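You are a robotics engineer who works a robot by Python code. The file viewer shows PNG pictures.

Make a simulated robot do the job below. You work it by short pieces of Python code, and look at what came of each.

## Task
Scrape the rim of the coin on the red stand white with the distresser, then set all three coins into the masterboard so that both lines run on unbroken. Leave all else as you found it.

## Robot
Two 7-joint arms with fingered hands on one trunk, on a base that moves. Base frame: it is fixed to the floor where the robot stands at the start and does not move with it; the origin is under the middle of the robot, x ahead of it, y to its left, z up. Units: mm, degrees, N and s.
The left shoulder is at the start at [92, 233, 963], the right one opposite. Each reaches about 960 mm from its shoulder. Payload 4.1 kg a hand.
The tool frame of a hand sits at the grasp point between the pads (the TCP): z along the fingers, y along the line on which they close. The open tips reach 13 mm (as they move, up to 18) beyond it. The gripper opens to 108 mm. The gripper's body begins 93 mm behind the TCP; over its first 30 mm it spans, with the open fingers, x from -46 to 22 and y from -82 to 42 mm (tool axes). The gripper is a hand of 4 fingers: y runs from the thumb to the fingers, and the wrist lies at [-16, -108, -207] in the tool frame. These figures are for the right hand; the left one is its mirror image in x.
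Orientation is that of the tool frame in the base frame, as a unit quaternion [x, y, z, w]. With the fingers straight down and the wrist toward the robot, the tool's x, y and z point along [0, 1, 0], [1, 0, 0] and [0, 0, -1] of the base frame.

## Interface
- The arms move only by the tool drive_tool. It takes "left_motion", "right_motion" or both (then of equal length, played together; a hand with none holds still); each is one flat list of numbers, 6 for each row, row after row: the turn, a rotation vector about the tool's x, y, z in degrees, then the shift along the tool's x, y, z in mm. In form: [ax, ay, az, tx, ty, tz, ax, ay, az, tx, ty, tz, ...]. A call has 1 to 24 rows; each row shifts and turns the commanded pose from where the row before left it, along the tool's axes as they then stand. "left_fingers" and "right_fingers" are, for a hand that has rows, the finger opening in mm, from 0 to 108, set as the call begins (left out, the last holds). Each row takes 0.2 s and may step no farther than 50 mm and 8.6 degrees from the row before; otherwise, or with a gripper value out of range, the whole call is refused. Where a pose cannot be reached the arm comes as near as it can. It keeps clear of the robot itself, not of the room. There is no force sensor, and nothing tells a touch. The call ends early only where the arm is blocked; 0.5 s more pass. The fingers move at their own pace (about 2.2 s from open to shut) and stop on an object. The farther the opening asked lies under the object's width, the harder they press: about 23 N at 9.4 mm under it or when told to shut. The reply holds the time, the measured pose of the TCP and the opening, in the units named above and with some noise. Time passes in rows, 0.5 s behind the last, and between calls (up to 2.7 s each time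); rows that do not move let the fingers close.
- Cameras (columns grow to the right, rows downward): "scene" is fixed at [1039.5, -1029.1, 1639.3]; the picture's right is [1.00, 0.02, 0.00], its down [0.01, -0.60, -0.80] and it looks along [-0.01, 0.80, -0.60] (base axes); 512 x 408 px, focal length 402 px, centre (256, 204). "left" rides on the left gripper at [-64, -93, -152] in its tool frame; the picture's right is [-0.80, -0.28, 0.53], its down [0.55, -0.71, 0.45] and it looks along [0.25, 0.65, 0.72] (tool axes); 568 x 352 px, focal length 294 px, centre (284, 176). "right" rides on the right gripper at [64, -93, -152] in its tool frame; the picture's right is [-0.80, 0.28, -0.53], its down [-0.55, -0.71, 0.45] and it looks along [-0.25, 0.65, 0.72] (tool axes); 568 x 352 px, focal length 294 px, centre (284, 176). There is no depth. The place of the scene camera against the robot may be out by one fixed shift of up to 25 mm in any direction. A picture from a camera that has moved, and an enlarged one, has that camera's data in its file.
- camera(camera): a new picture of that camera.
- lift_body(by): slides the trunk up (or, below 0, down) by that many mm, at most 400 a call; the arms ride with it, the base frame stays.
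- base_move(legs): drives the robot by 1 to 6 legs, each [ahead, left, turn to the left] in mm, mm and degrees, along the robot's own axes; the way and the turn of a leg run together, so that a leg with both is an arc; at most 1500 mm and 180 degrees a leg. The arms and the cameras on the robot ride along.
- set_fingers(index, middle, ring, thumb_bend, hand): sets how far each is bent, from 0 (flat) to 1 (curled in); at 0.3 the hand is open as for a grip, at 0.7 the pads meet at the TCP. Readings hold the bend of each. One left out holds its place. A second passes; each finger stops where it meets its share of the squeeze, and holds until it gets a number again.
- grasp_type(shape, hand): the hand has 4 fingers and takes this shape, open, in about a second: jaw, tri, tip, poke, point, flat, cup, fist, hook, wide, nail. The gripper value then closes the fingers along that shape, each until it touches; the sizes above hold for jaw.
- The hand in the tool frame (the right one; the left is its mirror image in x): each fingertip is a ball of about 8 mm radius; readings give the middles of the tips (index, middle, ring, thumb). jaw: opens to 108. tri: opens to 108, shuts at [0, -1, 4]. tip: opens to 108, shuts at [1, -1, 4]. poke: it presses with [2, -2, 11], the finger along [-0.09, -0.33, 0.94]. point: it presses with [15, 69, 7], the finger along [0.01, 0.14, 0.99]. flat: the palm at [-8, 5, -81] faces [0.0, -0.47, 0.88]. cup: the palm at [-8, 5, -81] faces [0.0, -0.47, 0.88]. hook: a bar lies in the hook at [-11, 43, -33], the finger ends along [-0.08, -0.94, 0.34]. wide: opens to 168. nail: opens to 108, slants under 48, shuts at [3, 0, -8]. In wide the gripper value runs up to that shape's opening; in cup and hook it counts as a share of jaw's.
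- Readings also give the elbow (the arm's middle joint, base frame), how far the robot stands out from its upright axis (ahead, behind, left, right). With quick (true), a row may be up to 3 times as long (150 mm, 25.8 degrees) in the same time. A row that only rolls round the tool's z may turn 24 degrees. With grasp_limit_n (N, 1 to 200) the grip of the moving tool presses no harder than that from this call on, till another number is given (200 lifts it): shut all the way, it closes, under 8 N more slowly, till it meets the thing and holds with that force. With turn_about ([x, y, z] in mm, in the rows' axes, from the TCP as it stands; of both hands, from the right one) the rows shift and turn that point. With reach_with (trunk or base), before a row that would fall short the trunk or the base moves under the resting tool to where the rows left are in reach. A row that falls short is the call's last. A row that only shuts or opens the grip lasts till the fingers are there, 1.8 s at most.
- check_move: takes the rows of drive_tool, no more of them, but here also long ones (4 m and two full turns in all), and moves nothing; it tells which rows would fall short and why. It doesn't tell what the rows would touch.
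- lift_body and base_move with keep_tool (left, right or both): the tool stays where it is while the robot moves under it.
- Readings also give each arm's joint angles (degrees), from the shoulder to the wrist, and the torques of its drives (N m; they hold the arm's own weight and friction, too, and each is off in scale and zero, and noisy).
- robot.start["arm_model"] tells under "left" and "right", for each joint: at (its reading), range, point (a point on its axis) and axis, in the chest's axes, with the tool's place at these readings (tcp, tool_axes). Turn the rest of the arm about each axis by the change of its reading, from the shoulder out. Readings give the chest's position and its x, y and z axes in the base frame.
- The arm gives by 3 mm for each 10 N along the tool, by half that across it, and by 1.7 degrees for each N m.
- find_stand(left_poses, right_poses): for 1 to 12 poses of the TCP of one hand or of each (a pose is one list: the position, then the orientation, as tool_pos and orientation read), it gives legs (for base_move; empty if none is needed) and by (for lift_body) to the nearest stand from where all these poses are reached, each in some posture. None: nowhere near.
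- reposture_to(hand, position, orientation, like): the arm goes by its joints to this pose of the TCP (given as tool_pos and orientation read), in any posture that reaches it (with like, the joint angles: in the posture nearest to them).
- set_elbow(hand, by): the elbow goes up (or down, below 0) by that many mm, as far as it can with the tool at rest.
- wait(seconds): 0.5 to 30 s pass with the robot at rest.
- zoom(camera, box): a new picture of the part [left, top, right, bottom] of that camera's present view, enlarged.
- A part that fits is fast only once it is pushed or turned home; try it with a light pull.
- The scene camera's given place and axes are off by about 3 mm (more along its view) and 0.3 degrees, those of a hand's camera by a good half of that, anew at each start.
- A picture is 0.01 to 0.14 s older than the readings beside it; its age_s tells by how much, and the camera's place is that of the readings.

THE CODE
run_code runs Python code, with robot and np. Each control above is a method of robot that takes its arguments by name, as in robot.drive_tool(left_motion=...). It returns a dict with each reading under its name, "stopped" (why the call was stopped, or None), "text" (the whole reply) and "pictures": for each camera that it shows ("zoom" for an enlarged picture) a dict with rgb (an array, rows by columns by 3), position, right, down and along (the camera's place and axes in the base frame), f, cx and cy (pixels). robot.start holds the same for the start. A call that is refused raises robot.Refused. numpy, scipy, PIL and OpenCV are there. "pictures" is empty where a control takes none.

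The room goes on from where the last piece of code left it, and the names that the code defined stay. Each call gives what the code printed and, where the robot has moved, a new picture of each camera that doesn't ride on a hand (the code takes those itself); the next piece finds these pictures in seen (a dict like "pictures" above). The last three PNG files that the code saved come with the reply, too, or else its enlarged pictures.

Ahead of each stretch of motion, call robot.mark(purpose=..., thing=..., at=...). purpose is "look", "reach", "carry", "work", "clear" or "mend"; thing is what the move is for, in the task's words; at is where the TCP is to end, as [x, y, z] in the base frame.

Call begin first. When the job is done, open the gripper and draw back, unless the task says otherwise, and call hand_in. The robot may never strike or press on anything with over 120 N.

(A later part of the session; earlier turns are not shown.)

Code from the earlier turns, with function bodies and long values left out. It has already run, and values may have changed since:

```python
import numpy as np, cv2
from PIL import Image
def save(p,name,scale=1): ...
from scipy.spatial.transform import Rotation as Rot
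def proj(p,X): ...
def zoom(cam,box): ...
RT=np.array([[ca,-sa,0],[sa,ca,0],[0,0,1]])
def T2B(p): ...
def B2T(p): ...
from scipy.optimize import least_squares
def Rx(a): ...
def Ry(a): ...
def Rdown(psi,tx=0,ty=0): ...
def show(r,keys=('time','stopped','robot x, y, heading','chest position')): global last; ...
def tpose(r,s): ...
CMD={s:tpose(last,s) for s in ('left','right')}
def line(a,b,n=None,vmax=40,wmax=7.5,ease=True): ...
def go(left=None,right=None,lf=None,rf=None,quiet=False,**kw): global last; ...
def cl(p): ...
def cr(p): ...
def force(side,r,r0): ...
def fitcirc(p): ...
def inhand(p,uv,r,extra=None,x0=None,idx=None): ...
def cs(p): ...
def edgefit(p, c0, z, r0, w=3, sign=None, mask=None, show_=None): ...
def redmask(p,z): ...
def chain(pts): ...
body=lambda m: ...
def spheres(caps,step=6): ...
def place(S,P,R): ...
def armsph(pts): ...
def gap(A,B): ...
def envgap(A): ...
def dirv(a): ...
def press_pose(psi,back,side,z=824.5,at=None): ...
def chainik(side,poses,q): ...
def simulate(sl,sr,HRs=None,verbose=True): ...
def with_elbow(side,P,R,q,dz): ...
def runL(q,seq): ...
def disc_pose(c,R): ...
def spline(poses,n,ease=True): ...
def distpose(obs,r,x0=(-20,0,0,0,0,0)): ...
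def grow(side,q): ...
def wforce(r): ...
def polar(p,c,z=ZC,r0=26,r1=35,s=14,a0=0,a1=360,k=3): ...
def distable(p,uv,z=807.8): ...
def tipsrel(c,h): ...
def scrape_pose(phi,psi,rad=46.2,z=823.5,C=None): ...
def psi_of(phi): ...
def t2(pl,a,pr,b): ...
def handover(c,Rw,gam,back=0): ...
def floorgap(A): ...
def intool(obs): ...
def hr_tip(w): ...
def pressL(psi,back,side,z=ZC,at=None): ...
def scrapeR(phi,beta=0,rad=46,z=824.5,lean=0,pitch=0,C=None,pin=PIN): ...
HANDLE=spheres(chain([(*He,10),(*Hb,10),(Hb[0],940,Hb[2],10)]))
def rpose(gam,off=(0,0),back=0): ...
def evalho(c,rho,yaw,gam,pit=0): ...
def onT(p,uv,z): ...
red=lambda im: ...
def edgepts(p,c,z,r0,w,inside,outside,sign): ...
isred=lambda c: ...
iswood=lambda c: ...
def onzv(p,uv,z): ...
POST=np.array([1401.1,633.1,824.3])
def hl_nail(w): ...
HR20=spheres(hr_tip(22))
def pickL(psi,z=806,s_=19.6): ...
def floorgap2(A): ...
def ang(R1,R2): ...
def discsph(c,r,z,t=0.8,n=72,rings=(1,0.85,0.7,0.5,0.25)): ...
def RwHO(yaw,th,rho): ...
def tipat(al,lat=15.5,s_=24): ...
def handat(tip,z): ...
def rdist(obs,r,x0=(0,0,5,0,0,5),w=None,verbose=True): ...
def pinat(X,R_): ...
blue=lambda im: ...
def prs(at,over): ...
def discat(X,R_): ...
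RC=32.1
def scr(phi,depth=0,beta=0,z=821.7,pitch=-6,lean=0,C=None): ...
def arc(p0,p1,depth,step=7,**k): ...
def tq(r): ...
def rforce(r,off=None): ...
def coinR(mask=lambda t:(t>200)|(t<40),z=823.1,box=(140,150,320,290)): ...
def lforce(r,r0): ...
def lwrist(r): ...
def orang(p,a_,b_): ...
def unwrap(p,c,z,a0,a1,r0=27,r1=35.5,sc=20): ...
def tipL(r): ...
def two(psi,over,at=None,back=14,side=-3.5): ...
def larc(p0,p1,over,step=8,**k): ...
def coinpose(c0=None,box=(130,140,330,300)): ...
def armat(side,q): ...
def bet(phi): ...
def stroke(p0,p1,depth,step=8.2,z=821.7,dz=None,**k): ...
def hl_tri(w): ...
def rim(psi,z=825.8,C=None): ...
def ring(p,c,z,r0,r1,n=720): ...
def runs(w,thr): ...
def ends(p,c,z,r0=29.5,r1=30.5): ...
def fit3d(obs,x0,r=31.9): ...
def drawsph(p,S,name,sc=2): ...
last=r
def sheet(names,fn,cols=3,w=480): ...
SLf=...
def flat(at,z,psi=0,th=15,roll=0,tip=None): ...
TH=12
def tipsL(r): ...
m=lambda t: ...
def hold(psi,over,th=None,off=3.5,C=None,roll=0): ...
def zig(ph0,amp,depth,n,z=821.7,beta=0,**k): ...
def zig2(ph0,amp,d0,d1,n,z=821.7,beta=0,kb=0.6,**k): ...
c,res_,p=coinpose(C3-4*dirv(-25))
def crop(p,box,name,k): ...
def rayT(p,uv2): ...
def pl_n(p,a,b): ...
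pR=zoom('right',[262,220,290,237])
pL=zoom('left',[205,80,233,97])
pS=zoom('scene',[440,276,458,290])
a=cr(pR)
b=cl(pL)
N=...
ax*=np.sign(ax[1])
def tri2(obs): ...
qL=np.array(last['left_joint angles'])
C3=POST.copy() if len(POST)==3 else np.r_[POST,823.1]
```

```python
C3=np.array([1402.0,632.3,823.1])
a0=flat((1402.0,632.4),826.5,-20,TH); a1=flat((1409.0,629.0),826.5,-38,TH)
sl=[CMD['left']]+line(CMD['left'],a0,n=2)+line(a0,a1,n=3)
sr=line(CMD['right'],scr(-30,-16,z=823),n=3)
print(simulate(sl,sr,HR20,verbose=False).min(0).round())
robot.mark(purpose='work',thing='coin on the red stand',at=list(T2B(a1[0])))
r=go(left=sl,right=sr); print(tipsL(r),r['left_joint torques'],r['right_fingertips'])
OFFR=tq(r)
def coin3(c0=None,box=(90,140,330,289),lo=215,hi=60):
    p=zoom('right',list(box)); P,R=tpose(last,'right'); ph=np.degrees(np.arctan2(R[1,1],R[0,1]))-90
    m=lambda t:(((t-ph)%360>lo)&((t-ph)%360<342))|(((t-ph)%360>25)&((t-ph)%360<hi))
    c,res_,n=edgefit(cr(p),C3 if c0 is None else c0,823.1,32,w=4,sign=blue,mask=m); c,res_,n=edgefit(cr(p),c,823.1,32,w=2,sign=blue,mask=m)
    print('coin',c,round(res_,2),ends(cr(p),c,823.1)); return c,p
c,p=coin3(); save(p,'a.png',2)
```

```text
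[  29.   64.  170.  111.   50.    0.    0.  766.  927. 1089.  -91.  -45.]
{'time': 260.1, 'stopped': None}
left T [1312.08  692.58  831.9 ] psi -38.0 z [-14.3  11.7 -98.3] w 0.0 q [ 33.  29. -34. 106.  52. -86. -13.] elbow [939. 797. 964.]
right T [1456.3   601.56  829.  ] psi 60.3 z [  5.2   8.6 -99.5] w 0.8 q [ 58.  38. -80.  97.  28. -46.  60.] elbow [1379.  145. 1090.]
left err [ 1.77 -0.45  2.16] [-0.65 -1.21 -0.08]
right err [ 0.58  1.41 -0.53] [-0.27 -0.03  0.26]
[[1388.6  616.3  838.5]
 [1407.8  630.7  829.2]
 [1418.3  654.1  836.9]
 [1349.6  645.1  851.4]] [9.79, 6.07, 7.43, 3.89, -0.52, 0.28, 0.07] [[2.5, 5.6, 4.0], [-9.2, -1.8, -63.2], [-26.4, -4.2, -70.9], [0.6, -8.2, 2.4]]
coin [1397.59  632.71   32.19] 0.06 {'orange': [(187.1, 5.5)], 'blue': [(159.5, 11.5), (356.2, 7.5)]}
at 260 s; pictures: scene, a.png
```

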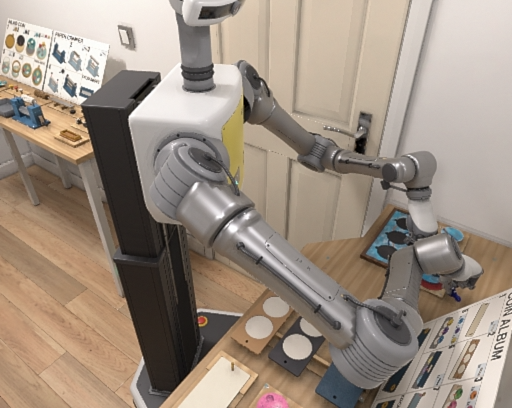

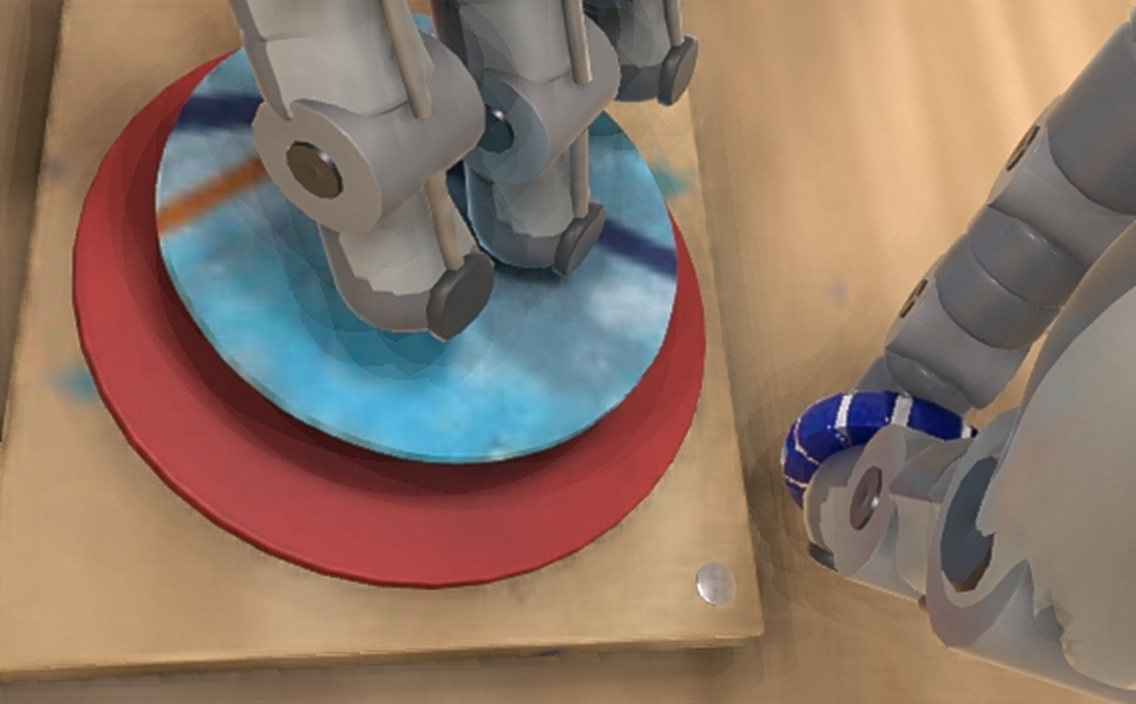

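```python
NOTCH=np.array([13.9,0.3,6.6])
a2=flat((1413.5,628.8),826.5,-38,TH)
Cn=np.array([1401.7,632.5,823.1])
dn=hold(-38,19,th=15,C=Cn,off=0)
robot.mark(purpose='work',thing='coin on the red stand',at=list(T2B(dn[0])))
r=robot.set_elbow(hand='left',by=-50); show(r)
up=flat((1412,629),835,-38,TH); up2=hold(-38,-5,th=15,C=Cn,off=0)
sl=line(CMD['left'],a2,n=2)+[up,up2]+line(up2,dn,n=3)
sr=[CMD['right']]*3+line(CMD['right'],scr(-30,-6),n=4)
r=go(left=sl,right=sr); print(tipsL(r),r['left_joint torques']); OFFR=tq(r)
c,p=coin3(Cn); save(p,'a.png',2)
```

```text
{'time': 261.3, 'stopped': None, 'robot x, y, heading': [869.5, -219.1, -7.3], 'chest position': [873.8, -218.6, 1231.4]}
left T [1311.35  693.29  830.7 ] psi -37.9 z [-15.6  11.9 -98.1] w 0.0 q [ 28.  14. -20. 104.  40. -99. -24.] elbow [952. 714. 917.]
right T [1456.8   601.53  829.1 ] psi 60.3 z [  5.    8.8 -99.5] w 0.8 q [ 58.  38. -80.  97.  28. -46.  60.] elbow [1381.  148. 1092.]
{'time': 263.2, 'stopped': None}
left T [1303.62  696.23  827.  ] psi -37.7 z [-15.8  13.8 -97.8] w 0.0 q [ 27.  15. -21. 105.  39. -99. -24.] elbow [947. 718. 914.]
right T [1446.77  606.77  829.6 ] psi 59.7 z [  5.1   8.6 -99.5] w 0.8 q [ 58.  37. -80.  97.  26. -47.  61.] elbow [1376.  149. 1085.]
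left err [ 0.35 -0.1   6.64] [-1.23 -2.74  0.1 ]
right err [0.23 1.33 1.37] [-0.25  0.11 -0.3 ]
[[1380.3  620.9  831.7]
 [1407.5  630.8  828.3]
 [1411.5  656.3  830.8]
 [1341.6  648.4  844.9]] [5.79, 1.58, 1.05, 1.18, 0.16, -0.37, -0.01]
coin [1407.16  626.76   32.06] 0.08 {'orange': [], 'blue': [(205.9, 5.0), (354.2, 8.5)]}
at 263 s; pictures: scene, a.png
```

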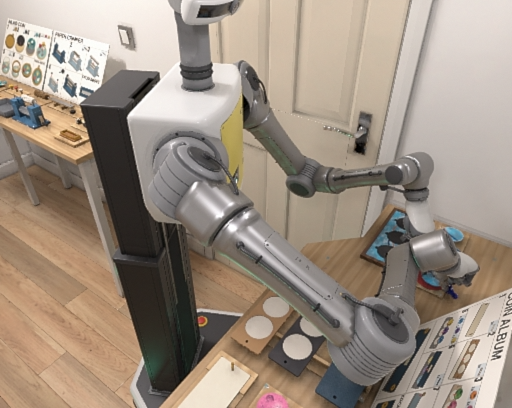

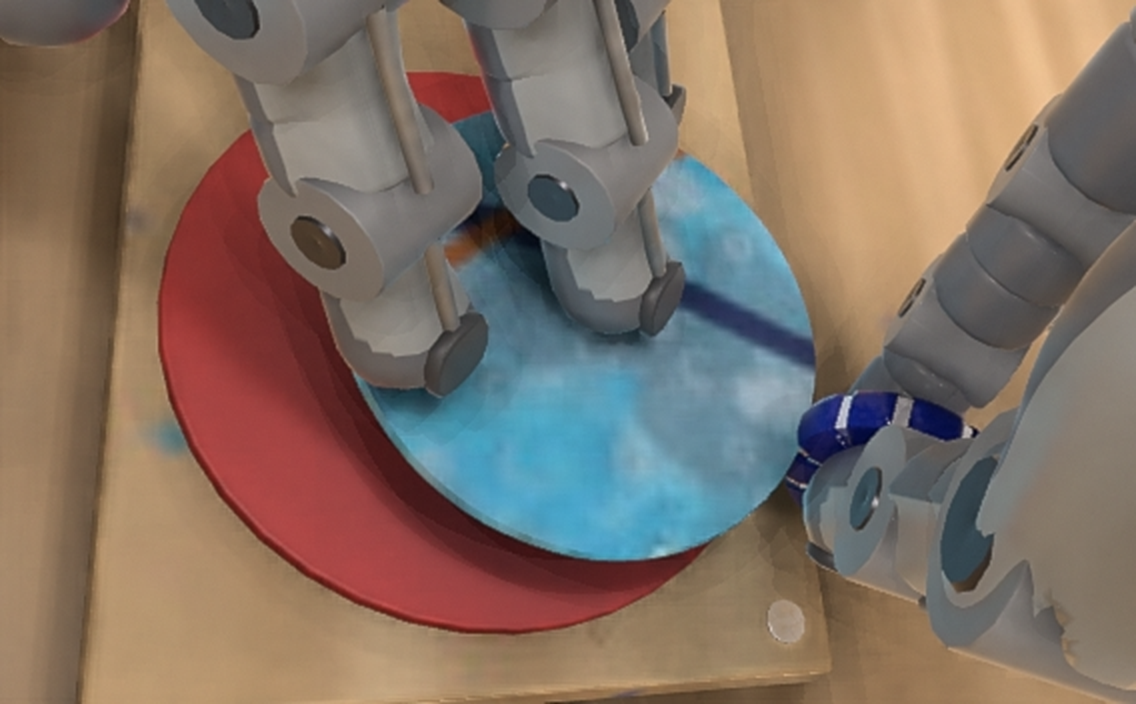

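```python
C3=np.array([1407.2,626.8,823.1])
def bet(phi): return float(np.interp(phi,[-100,-70,-20,15],[12,0,0,-12]))
def sweep(pts,depth,step=14,z=821.7,**k):
    o=[]
    for p0,p1 in zip(pts[:-1],pts[1:]):
        n=int(np.ceil(abs(p1-p0)/step)); t=np.arange(1,n+1)/n; t=0.6*t+0.4*(3*t**2-2*t**3)
        o+=[scr(p,depth,beta=bet(p),z=z,**k) for p in p0+(p1-p0)*t]
    return o
sr=[scr(-30,3)]+sweep([-30,-98,15],3.5)
o=simulate([tpose(last,'left')],sr,HR20)
print(tq(last),OFFR)
```

```text
hands, Lwall, Lposter, Rwall, Rposter, eL, eR, Lelbow v,z, Relbow z, q6L, q6R
[[  33  111  178  123   60    0    0  718  913 1082  -99  -47]
 [  34  111  178  130   76    0    0  718  913 1063  -99  -58]
 [  34  111  178  142   95    0    0  718  913 1041  -99  -72]
 [  27  111  178  156  100    0    0  718  913 1020  -99  -87]
 [  22  111  178  163  105    0    0  718  913 1009  -99  -95]
 [  14  111  178  169  107    0    0  718  913 1001  -99 -101]
 [  22  111  178  164  105    0    0  718  913 1007  -99  -96]
 [  25  111  178  159  102    0    0  718  913 1016  -99  -90]
 [  30  111  178  149   98    0    0  718  913 1029  -99  -80]
 [  34  111  178  136   85    0    0  718  913 1049  -99  -66]
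 [  33  111  178  125   69    0    0  718  913 1075  -99  -51]
 [  32  111  178  119   40    0    0  718  913 1108  -99  -36]
 [  27  111  178  115   26    0    0  718  913 1137  -99  -27]
 [  23  111  178   97   20    0    0  718  913 1171  -99  -19]
 [  19  111  178   84   19    0    0  718  913 1188  -99  -16]]
[0.08 0.22 0.07] [0.08 0.22 0.07]
at 263 s; pictures: none, as the robot has not moved
```

```python
sr=[scr(-30,3)]+sweep([-30,-98,12,-98],3.5)
print(len(sr))
robot.mark(purpose='work',thing='rim of the coin on the red stand',at=list(T2B(sr[-1][0])))
r=go(left=[CMD['left']],right=sr,quick=True); print(tipsL(r),r['right_fingertips'],rforce(r)[:2])
c,p=coin3(C3,lo=270); save(p,'a.png',2)
P,R=tpose(last,'right'); n_=P+R@NOTCH; print(n_, np.linalg.norm(n_[:2]-c[:2]))
p1=zoom('right',[215,175,335,250]); save(p1,'r.png',2)
```

```text
22
{'time': 268.9, 'stopped': None}
left T [1306.14  695.04  829.  ] psi -37.6 z [-14.1  12.9 -98.1] w 0.0 q [ 27.  15. -20. 105.  39. -98. -24.] elbow [950. 713. 913.]
right T [1402.39  585.01  827.8 ] psi 3.1 z [ 10.4   0.2 -99.5] w 1.0 q [  50.   19.  -72.   97.   10. -101.  103.] elbow [1314.  226. 1003.]
left err [ 2.86 -1.28  8.64] [-1.73 -3.7   0.19]
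right err [-0.62  0.47 -0.43] [-0.18  0.05 -0.09]
[[1382.8  619.9  835.7]
 [1405.1  632.9  827.6]
 [1413.   656.5  835.7]
 [1343.8  647.5  848. ]] [[2.0, 3.9, 4.0], [-9.2, -1.8, -63.2], [-26.4, -4.2, -70.9], [1.0, -10.6, 2.6]] (array([ 0.2, -2. ]), array([-0.35, -0.16, -0.05]))
coin [1405.76  631.41   32.25] 0.07 {'orange': [(192.6, 4.5)], 'blue': [(167.9, 8.0), (210.2, 15.5), (259.3, 16.0), (357.0, 7.0)]}
[1402.62  598.92  821.22] 32.64226671548019
at 269 s; pictures: scene, a.png, r.png
```

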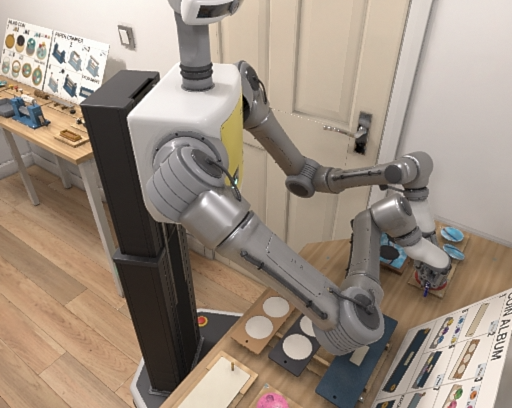

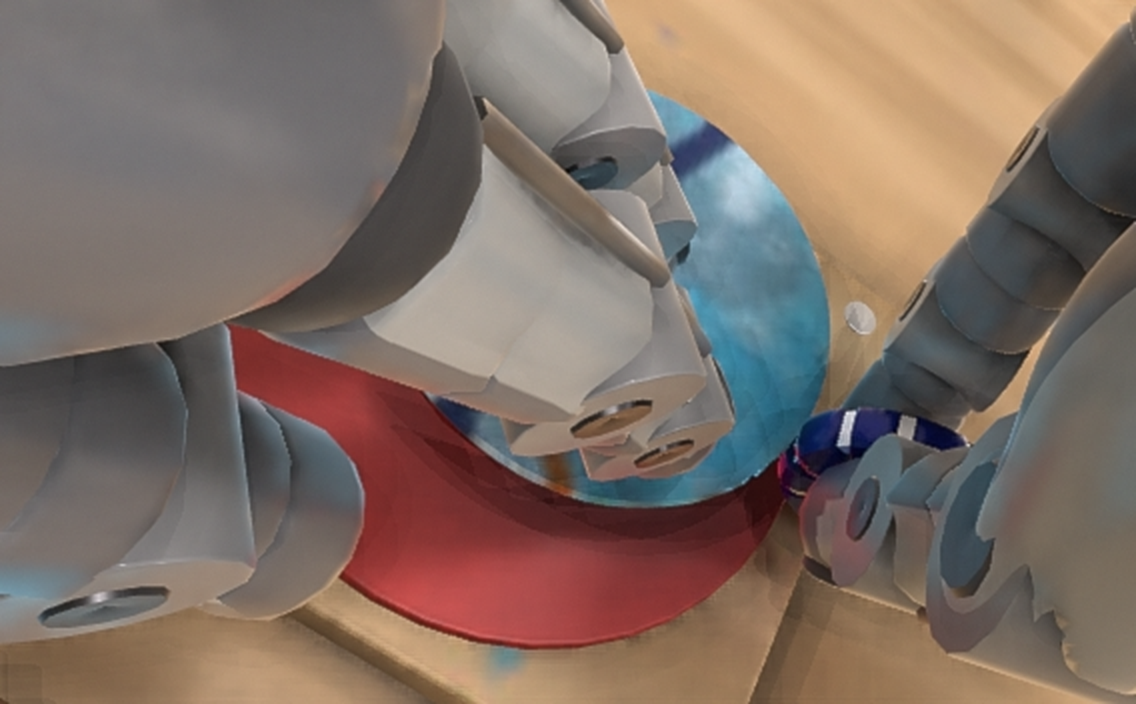

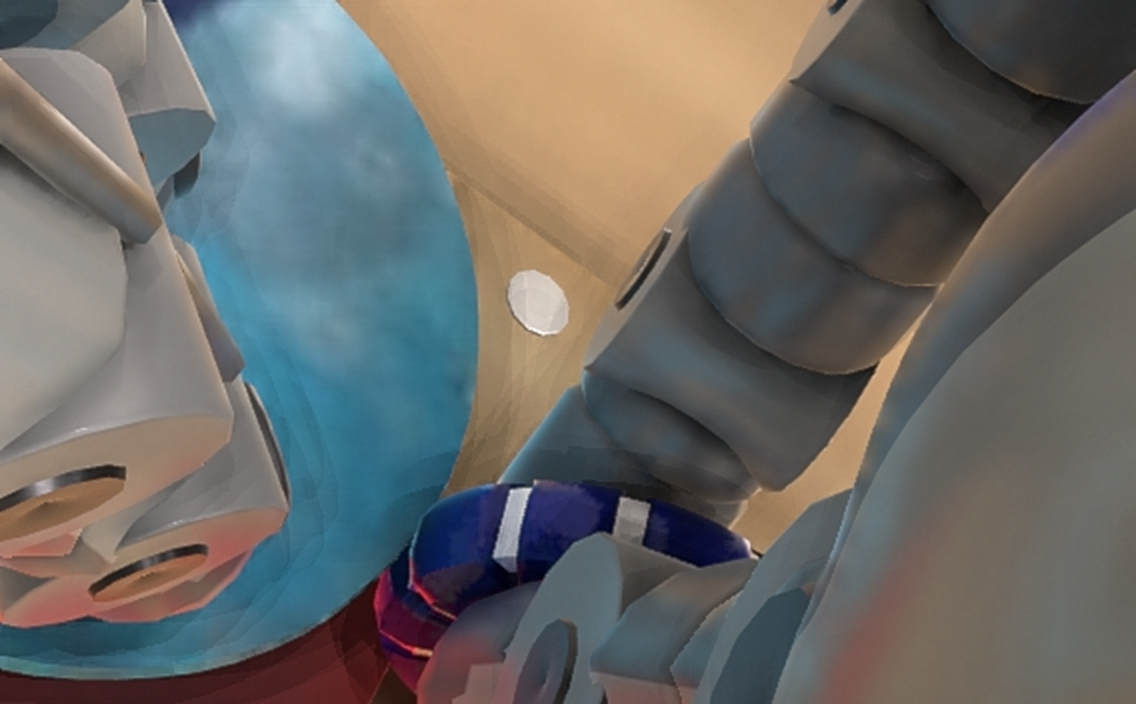

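```python
robot.mark(purpose='work',thing='coin on the red stand',at=list(T2B(flat((1411,625),843,-38,5)[0])))
a0=flat((1405.5,632.5),829,-38,15); a1=flat((1410,626),843,-38,5)
sl=[CMD['left']]+line(CMD['left'],a0,n=2)+line(a0,a1,n=2)
sr=[scr(-98,-4,beta=11)]+spline([scr(-98,-4,beta=11),scr(-85,-12,beta=5),scr(-70,-12)],4,ease=False)
print(simulate(sl,sr,HR20,verbose=False).min(0).round())
r=go(left=sl,right=sr); print(tipsL(r))
r=robot.set_fingers(index=0.09,ring=0.08,hand='left'); show(r); print(r['left_bend'],r['left_fingertips'],tipsL(r),r['right_fingertips'])
OFFR=tq(r); T0L=np.array(r['left_joint torques'])
c,p=coin3(C3+[-2,4,0],lo=250); save(p,'a.png',2)
```

```text
[  17.   98.  172.  150.   89.    0.    0.  712.  907. 1000. -102. -101.]
{'time': 271.2, 'stopped': None}
left T [1312.05  688.55  832.6 ] psi -38.0 z [ -7.2   5.3 -99.6] w 0.0 q [ 26.  14. -18. 106.  42. -95. -26.] elbow [941. 713. 908.]
right T [1427.03  574.76  828.4 ] psi 20.0 z [ 10.4   3.8 -99.4] w 0.9 q [ 50.  28. -74. 102.  11. -86.  92.] elbow [1342.  174. 1023.]
left err [ 0.36 -1.18  0.67] [-0.03  0.18  0.02]
right err [0.92 2.8  0.17] [ 0.12 -0.36  0.01]
[[1387.6  614.   850.4]
 [1410.4  626.4  843. ]
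 [1417.9  650.5  849.7]
 [1348.   642.5  857.8]]
{'time': 272.5, 'stopped': None, 'robot x, y, heading': [869.5, -219.1, -7.3], 'chest position': [873.5, -218.7, 1229.2]}
left T [1312.05  688.55  832.4 ] psi -38.0 z [ -7.2   5.3 -99.6] w 27.4 q [ 26.  14. -18. 106.  42. -95. -26.] elbow [941. 713. 908.]
right T [1427.03  574.76  828.3 ] psi 19.9 z [ 10.2   3.8 -99.4] w 0.7 q [ 50.  28. -74. 102.  11. -86.  92.] elbow [1342.  174. 1023.]
[0.08, 0.0, 0.07, 0.31] [[-11.5, 93.0, -14.0], [11.5, 114.4, -20.7], [33.5, 95.4, -15.8], [-14.2, 54.2, -30.1]] [[1379.   621.7  838.1]
 [1410.4  626.4  842.8]
 [1408.7  655.6  839.5]
 [1348.   642.5  857.6]] [[2.6, 5.0, 4.1], [-9.2, -1.8, -63.2], [-26.4, -4.2, -70.9], [1.0, -8.2, 2.4]]
coin [1400.26  635.37   32.32] 0.06 {'orange': [(67.2, 4.5), (142.7, 4.5), (189.8, 6.0)], 'blue': [(162.4, 12.5)]}
at 272 s; pictures: scene, a.png
```

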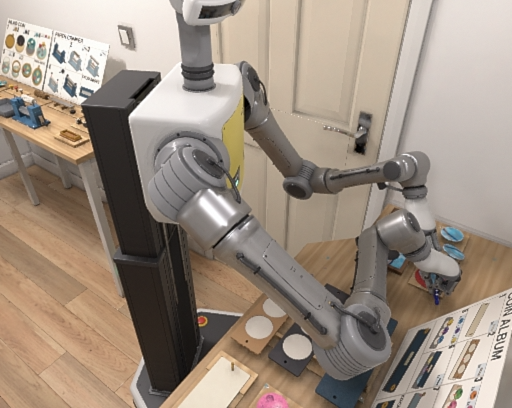

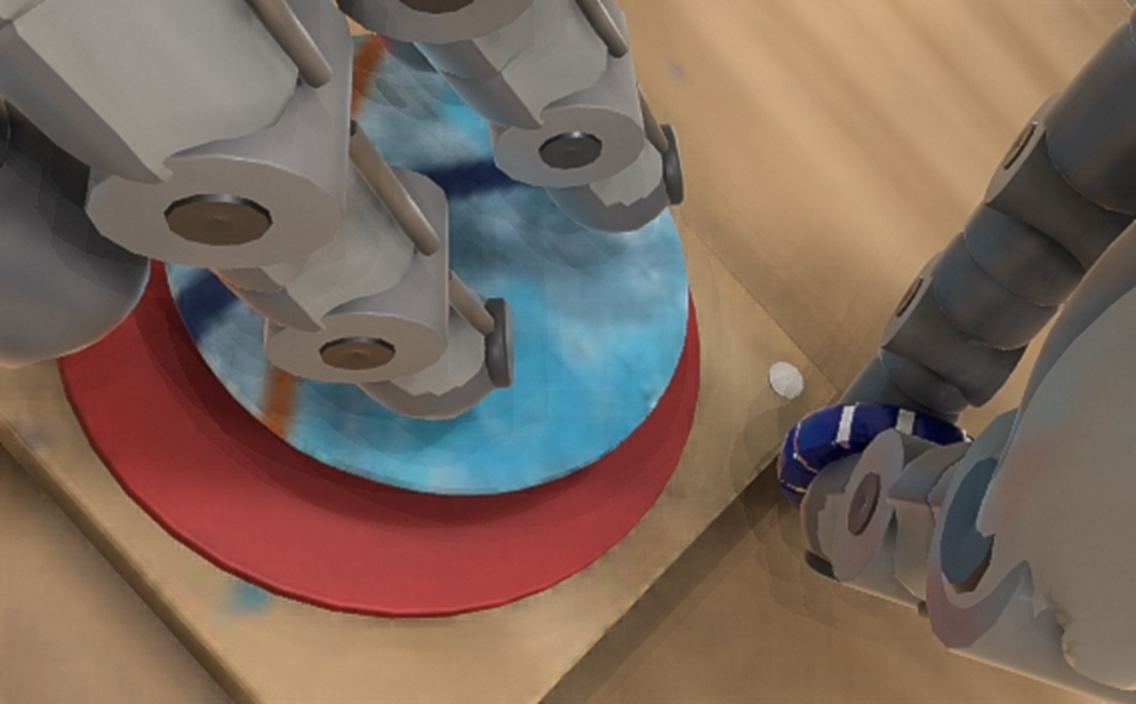

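```python
P,R=tpose(last,'right')
def zat(cam,X,w,pic=None):
    p0=robot.camera(camera=cam)['pictures'][cam] if pic is None else pic
    uv=proj({'left':cl,'right':cr,'scene':cs}[cam](p0),np.array(T2B(X))); H,W=p0['rgb'].shape[:2]; h=w*H/W
    x0=min(max(uv[0]-w/2,0),W-w); y0=min(max(uv[1]-h/2,0),H-h)
    return zoom(cam,[int(x0),int(y0),int(x0+w),int(y0+h)])
pR=zat('right',P+R@[2,0,0],60); save(pR,'r.png',2)
pL=zat('left',P+R@[2,0,4],70); save(pL,'l.png',2)
pS=zat('scene',P+R@[-8,0,4],36); save(pS,'s.png',2)
```

```text
at 272 s; pictures: r.png, l.png, s.png
```

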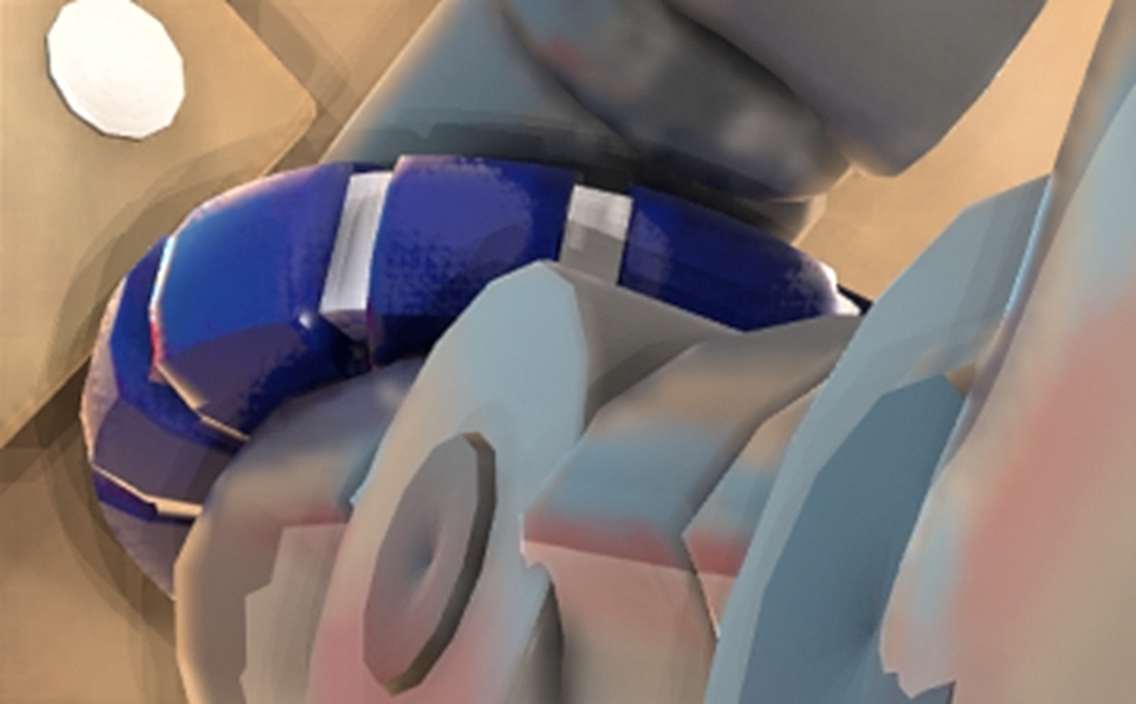

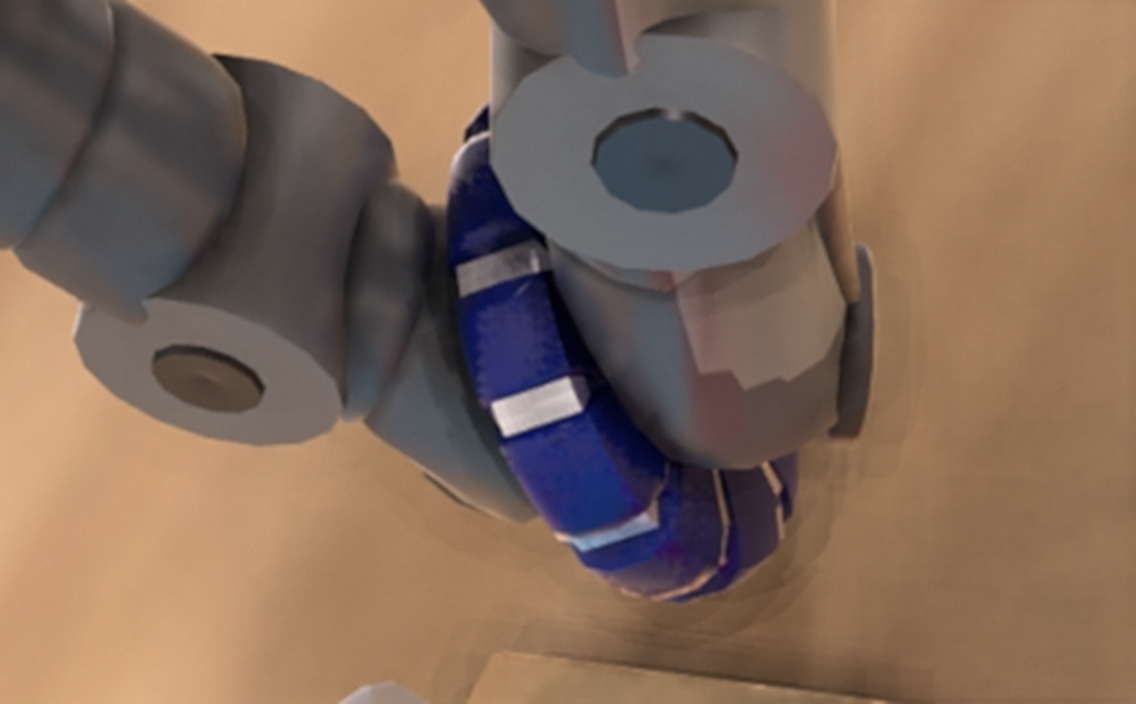

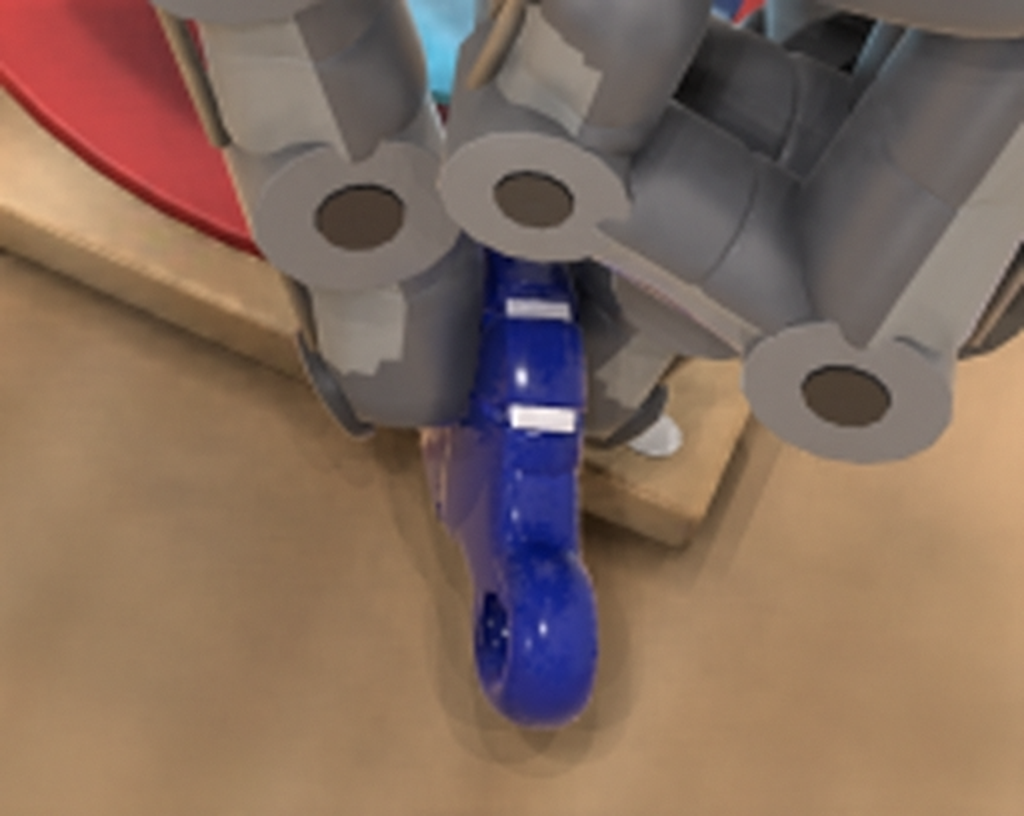

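```python
def blade(k,side,edge,g):
    # k: 0..7 from the eyelet over the top; side +1 index / -1 thumb; edge -1 toward eyelet(top way) / +1 onward
    rb,wb,lb,a0,da=g; a=np.radians(180+(k-3.5)*da)
    e=np.array([-np.cos(a),0,-np.sin(a)]); t=np.array([np.sin(a),0,-np.cos(a)])
    return rb*e+edge*wb/2*t+np.array([0,side*lb/2,0])
def discR(x): return Rot.from_rotvec(np.radians([x[3],0,x[4]])).as_matrix()@Ry(x[5])
def fitdisc(obs,r,x0=(0,0,4,0,0,0),g0=(14.2,2.0,5.2,0,36),freeg=True):
    P,R=tpose(r,'right'); nc=len(obs)
    def f(x):
        g=(x[6],x[7],x[8],0,x[9]); Rd=discR(x); o=[]
        for i,(p,pts,sig) in enumerate(obs):
            X=np.array([P+R@(x[:3]+Rd@blade(k,s,e,g)) for k,s,e,_ in pts]); d=np.linalg.norm(X[0]-B2T(p['position']))
            e=(proj(p,X@RT.T)*2-np.array([q[3] for q in pts]))/2*d/p['f']-x[10+2*i:12+2*i]
            o+=[e.ravel()/0.1,x[10+2*i:12+2*i]/sig]
        o.append((x[6:10]-[g0[0],g0[1],g0[2],g0[4]])*(0.3 if freeg else 100))
        return np.concatenate(o)
    s=least_squares(f,np.r_[x0,g0[0],g0[1],g0[2],g0[4],np.zeros(2*nc)],loss='soft_l1'); x=s.x; g=(x[6],x[7],x[8],0,x[9]); Rd=discR(x)
    nt=x[:3]+Rd@blade(4,0,0,g); nn=Rd@blade(4,0,0,g)/g[0]
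    print('centre',x[:3].round(2),'tilt x,z,spin',x[3:6].round(1),'g',np.round(g,2),'offs',x[10:].round(1),'maxres',(np.abs(s.fun).max()*0.1).round(2))
    print('notch C',nt.round(2),'normal',nn.round(2),'axis',Rd[:,1].round(3)); return x,g
obs=[(cr(pR),[(3,1,1,(350,176)),(3,1,-1,(392,172)),(3,-1,1,(322,309)),(2,1,1,(574,185)),(2,1,-1,(632,196))],0.2),
     (cl(pL),[(2,1,-1,(456,266)),(2,1,1,(460,294)),(3,1,-1,(491,402)),(3,1,1,(503,436)),(3,-1,-1,(570,377)),(3,-1,1,(583,411)),(4,1,1,(580,551)),(4,-1,1,(657,527))],1.0),
     (cs(pS),[(1,-1,1,(507,298)),(1,1,1,(571,304)),(1,1,-1,(570,319)),(1,-1,-1,(506,314)),(0,-1,1,(510,407)),(0,1,1,(575,408)),(0,1,-1,(574,432)),(0,-1,-1,(510,428))],2.0)]
xd,gd=fitdisc(obs,last)
```

```text
centre [-5.58 10.05 23.15] tilt x,z,spin [ 3.4 -9.6 18.9] g [14.04  1.88  5.57  0.   37.27] offs [ 0.   0.1 -0.6  8.6 11.8 19.9] maxres 1.0
notch C [ 8.26  7.71 23.01] normal [ 0.99 -0.17 -0.01] axis [0.17 0.98 0.06]
at 272 s; pictures: none, as the robot has not moved
```

```python
obs[1]=(obs[1][0],[(k-1,s,e,q) for k,s,e,q in obs[1][1]],1.0)
xd,gd=fitdisc(obs,last)
print(np.array(last['right_fingertips'])[[0,3]])
```

```text
centre [-3.8   5.94  9.56] tilt x,z,spin [  3.6  -7.5 -17.7] g [11.69  2.    5.45  0.   47.08] offs [-0.1  0.  -5.2 -3.4  7.7  5.9] maxres 2.26
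notch C [ 4.89  4.31 17.22] normal [ 0.74 -0.14  0.65] axis [0.13 0.99 0.06]
[[ 2.6  5.   4.1]
 [ 1.  -8.2  2.4]]
at 272 s; pictures: none, as the robot has not moved
```

```python
a,b,s_=cr(pR),cl(pL),cs(pS)
for ra in ((371,174),(603,190)):
    for la in ((458,280),(497,419),(576,545)):
        X,e=tri2([(a,ra),(b,la)]); print(ra,la,(R.T@(X-P)).round(1),e)
for sa in ((571,311),(575,420)):
    for ra in ((371,174),(603,190),(835,275)):
        X,e=tri2([(a,ra),(s_,sa)]); print('S',sa,ra,(R.T@(X-P)).round(1),e)
for nm,p_ in (('R',a),('L',b),('S',s_)):
    print(nm,(R.T@(B2T(p_['position'])-P)).round(),[ (proj(p_,np.array(T2B(P+R@np.array(t))))*2).round() for t in np.array(last['right_fingertips'])[[0,3]]])
```

```text
(371, 174) (458, 280) [ 18.7 -10.6 -20.2] [np.float64(0.24), np.float64(0.24)]
(371, 174) (497, 419) [12.4 -0.7 -3.5] [np.float64(0.79), np.float64(0.79)]
(371, 174) (576, 545) [ 5.4  8.6 15. ] [np.float64(2.69), np.float64(2.69)]
(603, 190) (458, 280) [ 6.6  0.2 -8.4] [np.float64(0.84), np.float64(0.84)]
(603, 190) (497, 419) [-1.8 12.2 11.2] [np.float64(1.52), np.float64(1.52)]
(603, 190) (576, 545) [-11.   23.8  32.9] [np.float64(3.7), np.float64(3.7)]
S (571, 311) (371, 174) [8.8 5.9 6.4] [np.float64(0.32), np.float64(0.32)]
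S (571, 311) (603, 190) [ 3.1  5.3 -0.2] [np.float64(1.09), np.float64(1.09)]
S (571, 311) (835, 275) [-3.1  3.6 -6.5] [np.float64(0.73), np.float64(0.73)]
S (575, 420) (371, 174) [ 5.3  9.1 15.3] [np.float64(2.37), np.float64(2.37)]
S (575, 420) (603, 190) [-0.7  8.4  8.2] [np.float64(3.16), np.float64(3.16)]
S (575, 420) (835, 275) [-7.2  6.6  1.5] [np.float64(2.77), np.float64(2.77)]
R [  68.  -93. -153.] [array([539., 274.]), array([487., 615.])]
L [ 180. -145. -178.] [array([499., 384.]), array([684., 304.])]
S [-779. -171. -827.] [array([573., 343.]), array([419., 323.])]
at 272 s; pictures: none, as the robot has not moved
```

```python
def fitdisc(obs,r,x0=(0,-1,4,0,0,0),g0=(14.2,2.0,5.3,36),sg=(0.5,0.2,0.3,1.0),sp=0.2):
    P,R=tpose(r,'right'); nc=len(obs)
    def f(x):
        g=(x[6],x[7],x[8],0,x[9]); Rd=discR(x); o=[]
        for i,(p,pts,sig) in enumerate(obs):
            X=np.array([P+R@(x[:3]+Rd@blade(k,s,e,g)) for k,s,e,_ in pts]); d=np.linalg.norm(X[0]-B2T(p['position']))
            e=(proj(p,X@RT.T)*2-np.array([q[3] for q in pts]))/2*d/p['f']-x[10+2*i:12+2*i]
            o+=[e.ravel()/sp,x[10+2*i:12+2*i]/sig]
        o.append((x[6:10]-np.array(g0))/np.array(sg))
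        return np.concatenate(o)
    s=least_squares(f,np.r_[x0,g0,np.zeros(2*nc)]); x=s.x; g=(x[6],x[7],x[8],0,x[9]); Rd=discR(x)
    nt=x[:3]+Rd@blade(4,0,0,g); nn=Rd@blade(4,0,0,g)/g[0]
    print('centre',x[:3].round(2),'tilt x,z,spin',x[3:6].round(1),'g',np.round(g,2),'offs',x[10:].round(1),'maxres',(np.abs(s.fun).max()*sp).round(2))
    print('notch C',nt.round(2),'normal',nn.round(2),'axis',Rd[:,1].round(3)); return x,g,s
obs=[(cr(pR),[(3,1,1,(350,176)),(3,1,-1,(392,172)),(3,-1,1,(322,309)),(2,1,1,(574,185)),(2,1,-1,(632,196))],0.2),
     (cl(pL),[(2,1,-1,(456,266)),(2,1,1,(460,294)),(3,1,-1,(491,402)),(3,1,1,(503,436)),(3,-1,-1,(570,377)),(3,-1,1,(583,411)),(4,1,1,(580,551)),(4,-1,1,(657,527))],1.0),
     (cs(pS),[(1,1,1,(571,304)),(1,1,-1,(570,319)),(0,1,1,(575,408)),(0,1,-1,(574,432))],1.5)]
xd,gd,s1=fitdisc(obs,last); print((s1.fun*0.2).round(1))
```

```text
centre [0.26 0.64 7.89] tilt x,z,spin [ 3.7 -8.6 18.7] g [13.59  1.82  5.25  0.   36.12] offs [ 0.   0.1 -1.4  1.8  2.   1. ] maxres 0.83
notch C [13.7  -1.38  7.68] normal [ 0.99 -0.15 -0.02] axis [0.15 0.99 0.06]
[-0.4 -0.1 -0.1 -0.1 -0.3  0.1  0.5  0.1  0.3  0.2  0.   0.1 -0.  -0.3 -0.1 -0.2  0.   0.3  0.1  0.1 -0.1  0.1 -0.1 -0.1  0.1  0.2  0.1 -0.1 -0.3  0.4 -0.3  0.4  0.2  0.8  0.1 -0.4  0.1 -0.8  0.3
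  0.1 -0.2 -0.2 -0.   0. ]
at 272 s; pictures: none, as the robot has not moved
```

```python
def onzT(p,uv2,z):
    d=rayT(p,uv2); o=B2T(p['position']); return o+d*(z-o[2])/d[2]
scw=onzT(cr(pR),(116,66),806.2); print(scw)
qL_=zat('left',scw,70); save(qL_,'l.png',2); qS_=zat('scene',scw,36); save(qS_,'s.png',2); qR_=zat('right',scw,60); save(qR_,'r.png',2)
print(proj(cl(qL_),np.array(T2B(scw)))*2,proj(cs(qS_),np.array(T2B(scw)))*2,proj(cr(qR_),np.array(T2B(scw)))*2)
```

```text
[1439.2   593.61  806.2 ]
[568.95 361.75] [537.71 429.08] [570.4 369. ]
at 272 s; pictures: l.png, s.png, r.png
```

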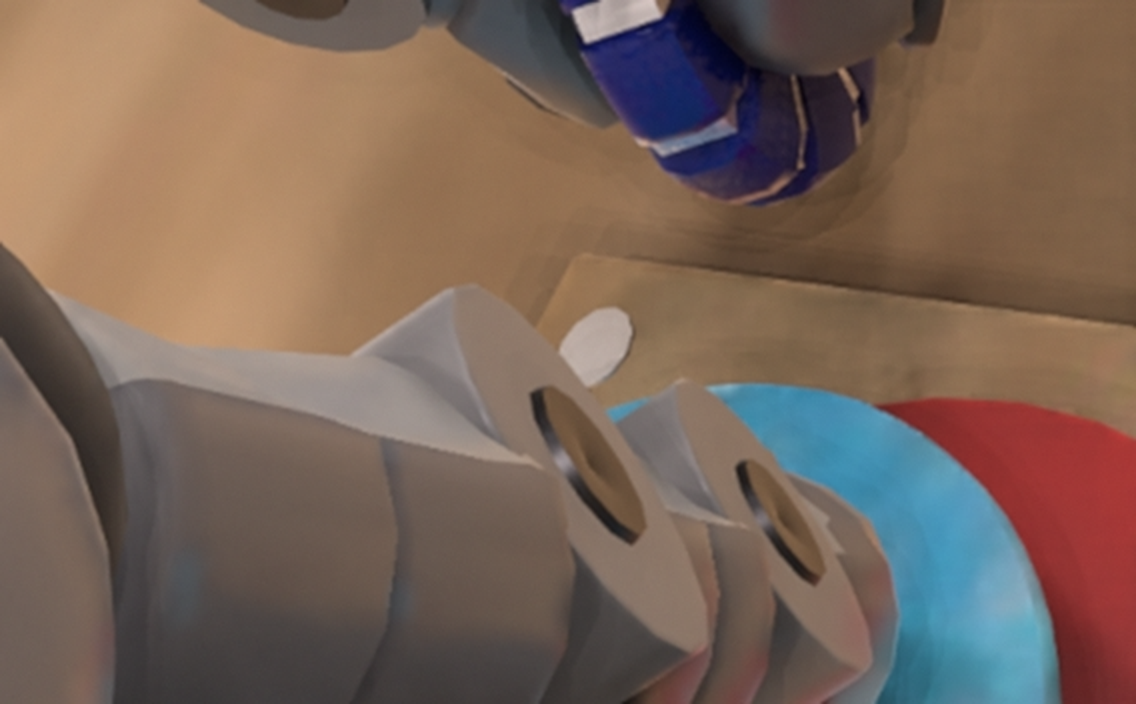

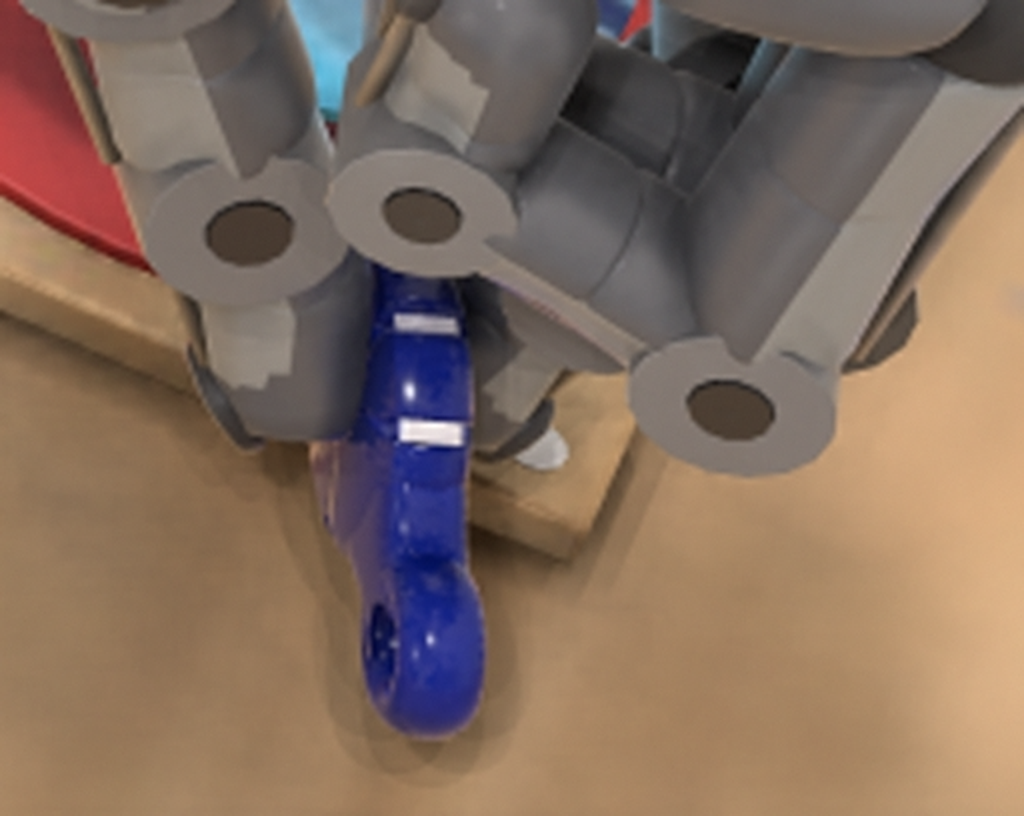

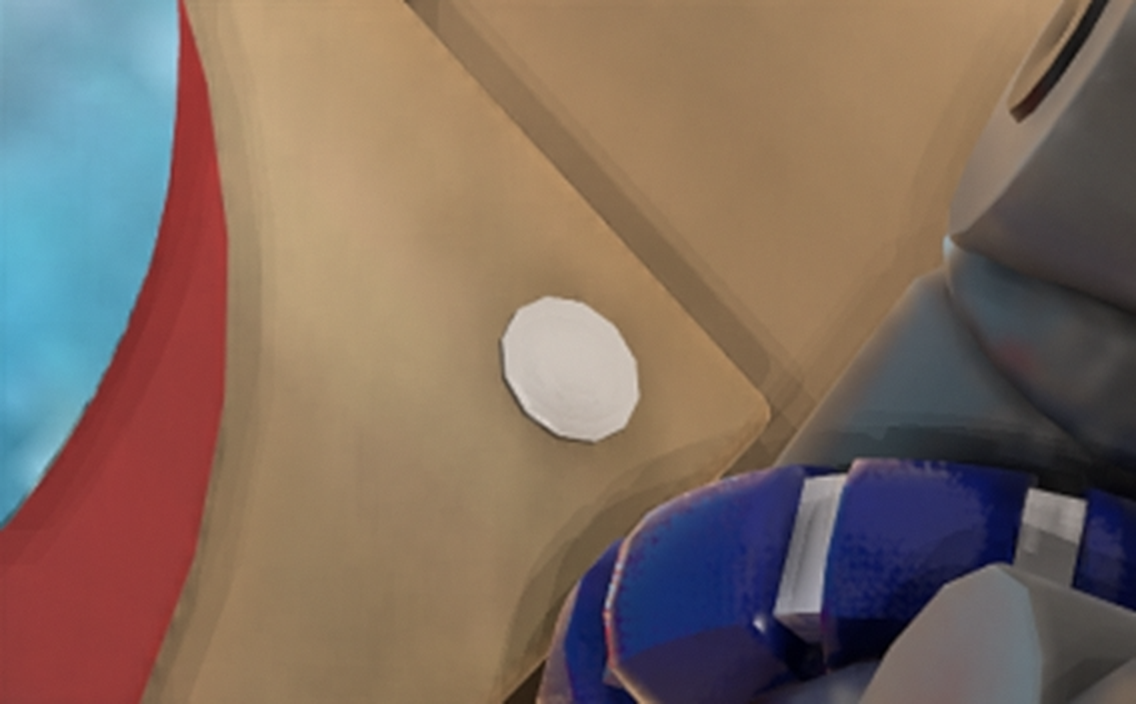

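```python
def shiftcam(p,q,X,uv):
    # move camera p so that, in picture q of the same camera, X falls on uv
    d=np.dot(np.array(T2B(X))-q['position'],q['along']); e=(proj(q,np.array(T2B(X)))*2-np.array(uv))/2*d/q['f']
    p=dict(p); p['position']=np.array(p['position'])+e[0]*np.array(q['right'])+e[1]*np.array(q['down']); return p
ANG8=np.array([52,90,128,162,198,232,270,308.])
def blade(k,side,edge,g):
    rb,wb,lb,a0,da=g; a=np.radians(180+(ANG8[k]-180)*da/36)
    e=np.array([-np.cos(a),0,-np.sin(a)]); t=np.array([np.sin(a),0,-np.cos(a)])
    return rb*e+edge*wb/2*t+np.array([0,side*lb/2,0])
obs2=[obs[0],(shiftcam(obs[1][0],cl(qL_),scw,(595,347)),obs[1][1],0.5),(shiftcam(obs[2][0],cs(qS_),scw,(537,447)),obs[2][1],0.5)]
xd,gd,s1=fitdisc(obs2,last); print((s1.fun*0.2).round(1))
```

```text
centre [ 0.52 -0.69  5.45] tilt x,z,spin [ 3.  -6.8 16.2] g [13.78  1.82  5.21  0.   35.98] offs [-0.   0.   0.1 -0.1  0.3  0.1] maxres 0.51
notch C [14.2  -2.35  5.83] normal [ 0.99 -0.12  0.03] axis [0.12 0.99 0.05]
[-0.2 -0.1  0.1 -0.1 -0.3  0.1  0.3  0.   0.1  0.1 -0.   0.  -0.  -0.3 -0.  -0.1 -0.   0.2  0.1  0.  -0.1  0.1 -0.1 -0.1  0.1  0.1  0.1 -0.   0.  -0.  -0.2  0.1  0.2  0.5  0.  -0.1  0.  -0.5  0.1
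  0.  -0.2 -0.2 -0.1 -0. ]
at 272 s; pictures: none, as the robot has not moved
```

```python
NOTCH=np.array([14.2,-2.35,5.8])
def scr(phi,depth=0,beta=0,z=822.0,pitch=-3,lean=0,C=None):
    C=C3 if C is None else C
    R_=Rdown(phi+90+beta-7)@Ry(lean)@Rx(pitch); c=C+(RC-depth)*dirv(phi); c[2]=z
    return c-R_@NOTCH,R_
def bet(phi): return float(np.interp(phi,[-100,-65,-10,15],[14,0,0,-5]))
def sweep(pts,depth,step=14,z=822.0,**k):
    o=[]
    for p0,p1 in zip(pts[:-1],pts[1:]):
        n=int(np.ceil(abs(p1-p0)/step)); t=np.arange(1,n+1)/n; t=0.6*t+0.4*(3*t**2-2*t**3)
        o+=[scr(p,depth,beta=bet(p),z=z,**k) for p in p0+(p1-p0)*t]
    return o
F3=np.array([11.2,101,-16.8])
def pads(at,psi,over,th=5): return flat(at,830.3+1.5-over,psi,th,tip=F3)
C3=np.array([1402.5,632.5,823.1])
b0=pads((1400.3,635.4),-38,-2); b1=pads((1400.3,635.4),-38,3); b2=pads((1398.8,632.0),-38,22)
sl=line(CMD['left'],b0,n=2)+[b1]+line(b1,b2,n=3)
sr=[CMD['right']]+line(CMD['right'],scr(-50,-6),n=5)
robot.mark(purpose='reach',thing='rim of the coin on the red stand',at=list(T2B(sr[-1][0])))
r=go(left=sl,right=sr); print(tipsL(r),r['left_bend'],np.array(r['left_joint torques'])-T0L); OFFR=tq(r)
c,p=coin3(C3,lo=235); save(p,'a.png',2)
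```

```text
{'time': 274.9, 'stopped': None}
left T [1314.8   684.38  808.6 ] psi -37.7 z [ -1.    3.1 -99.9] w 34.6 q [ 23.  13. -17. 105.  41. -90. -30.] elbow [926. 700. 896.]
right T [1437.47  593.11  827.  ] psi 32.7 z [  4.3   3.  -99.9] w 0.7 q [ 54.  30. -75.  99.  19. -73.  81.] elbow [1358.  178. 1048.]
left err [ 3.34 -1.64  6.73] [-1.27 -3.35  0.29]
right err [ 1.04  0.59 -0.92] [ 0.1   0.07 -0.28]
[[1386.2  606.9  830.8]
 [1414.4  621.4  829.6]
 [1413.7  648.3  827.4]
 [1349.3  639.1  836.9]] [0.0, 0.0, 0.04, 0.3] [-7.19  0.03 -6.12 -8.3   0.07 -2.9  -0.04]
coin [1405.22  628.7    32.28] 0.07 {'orange': [(205.6, 8.0)], 'blue': [(358.9, 8.0)]}
at 275 s; pictures: scene, a.png
```

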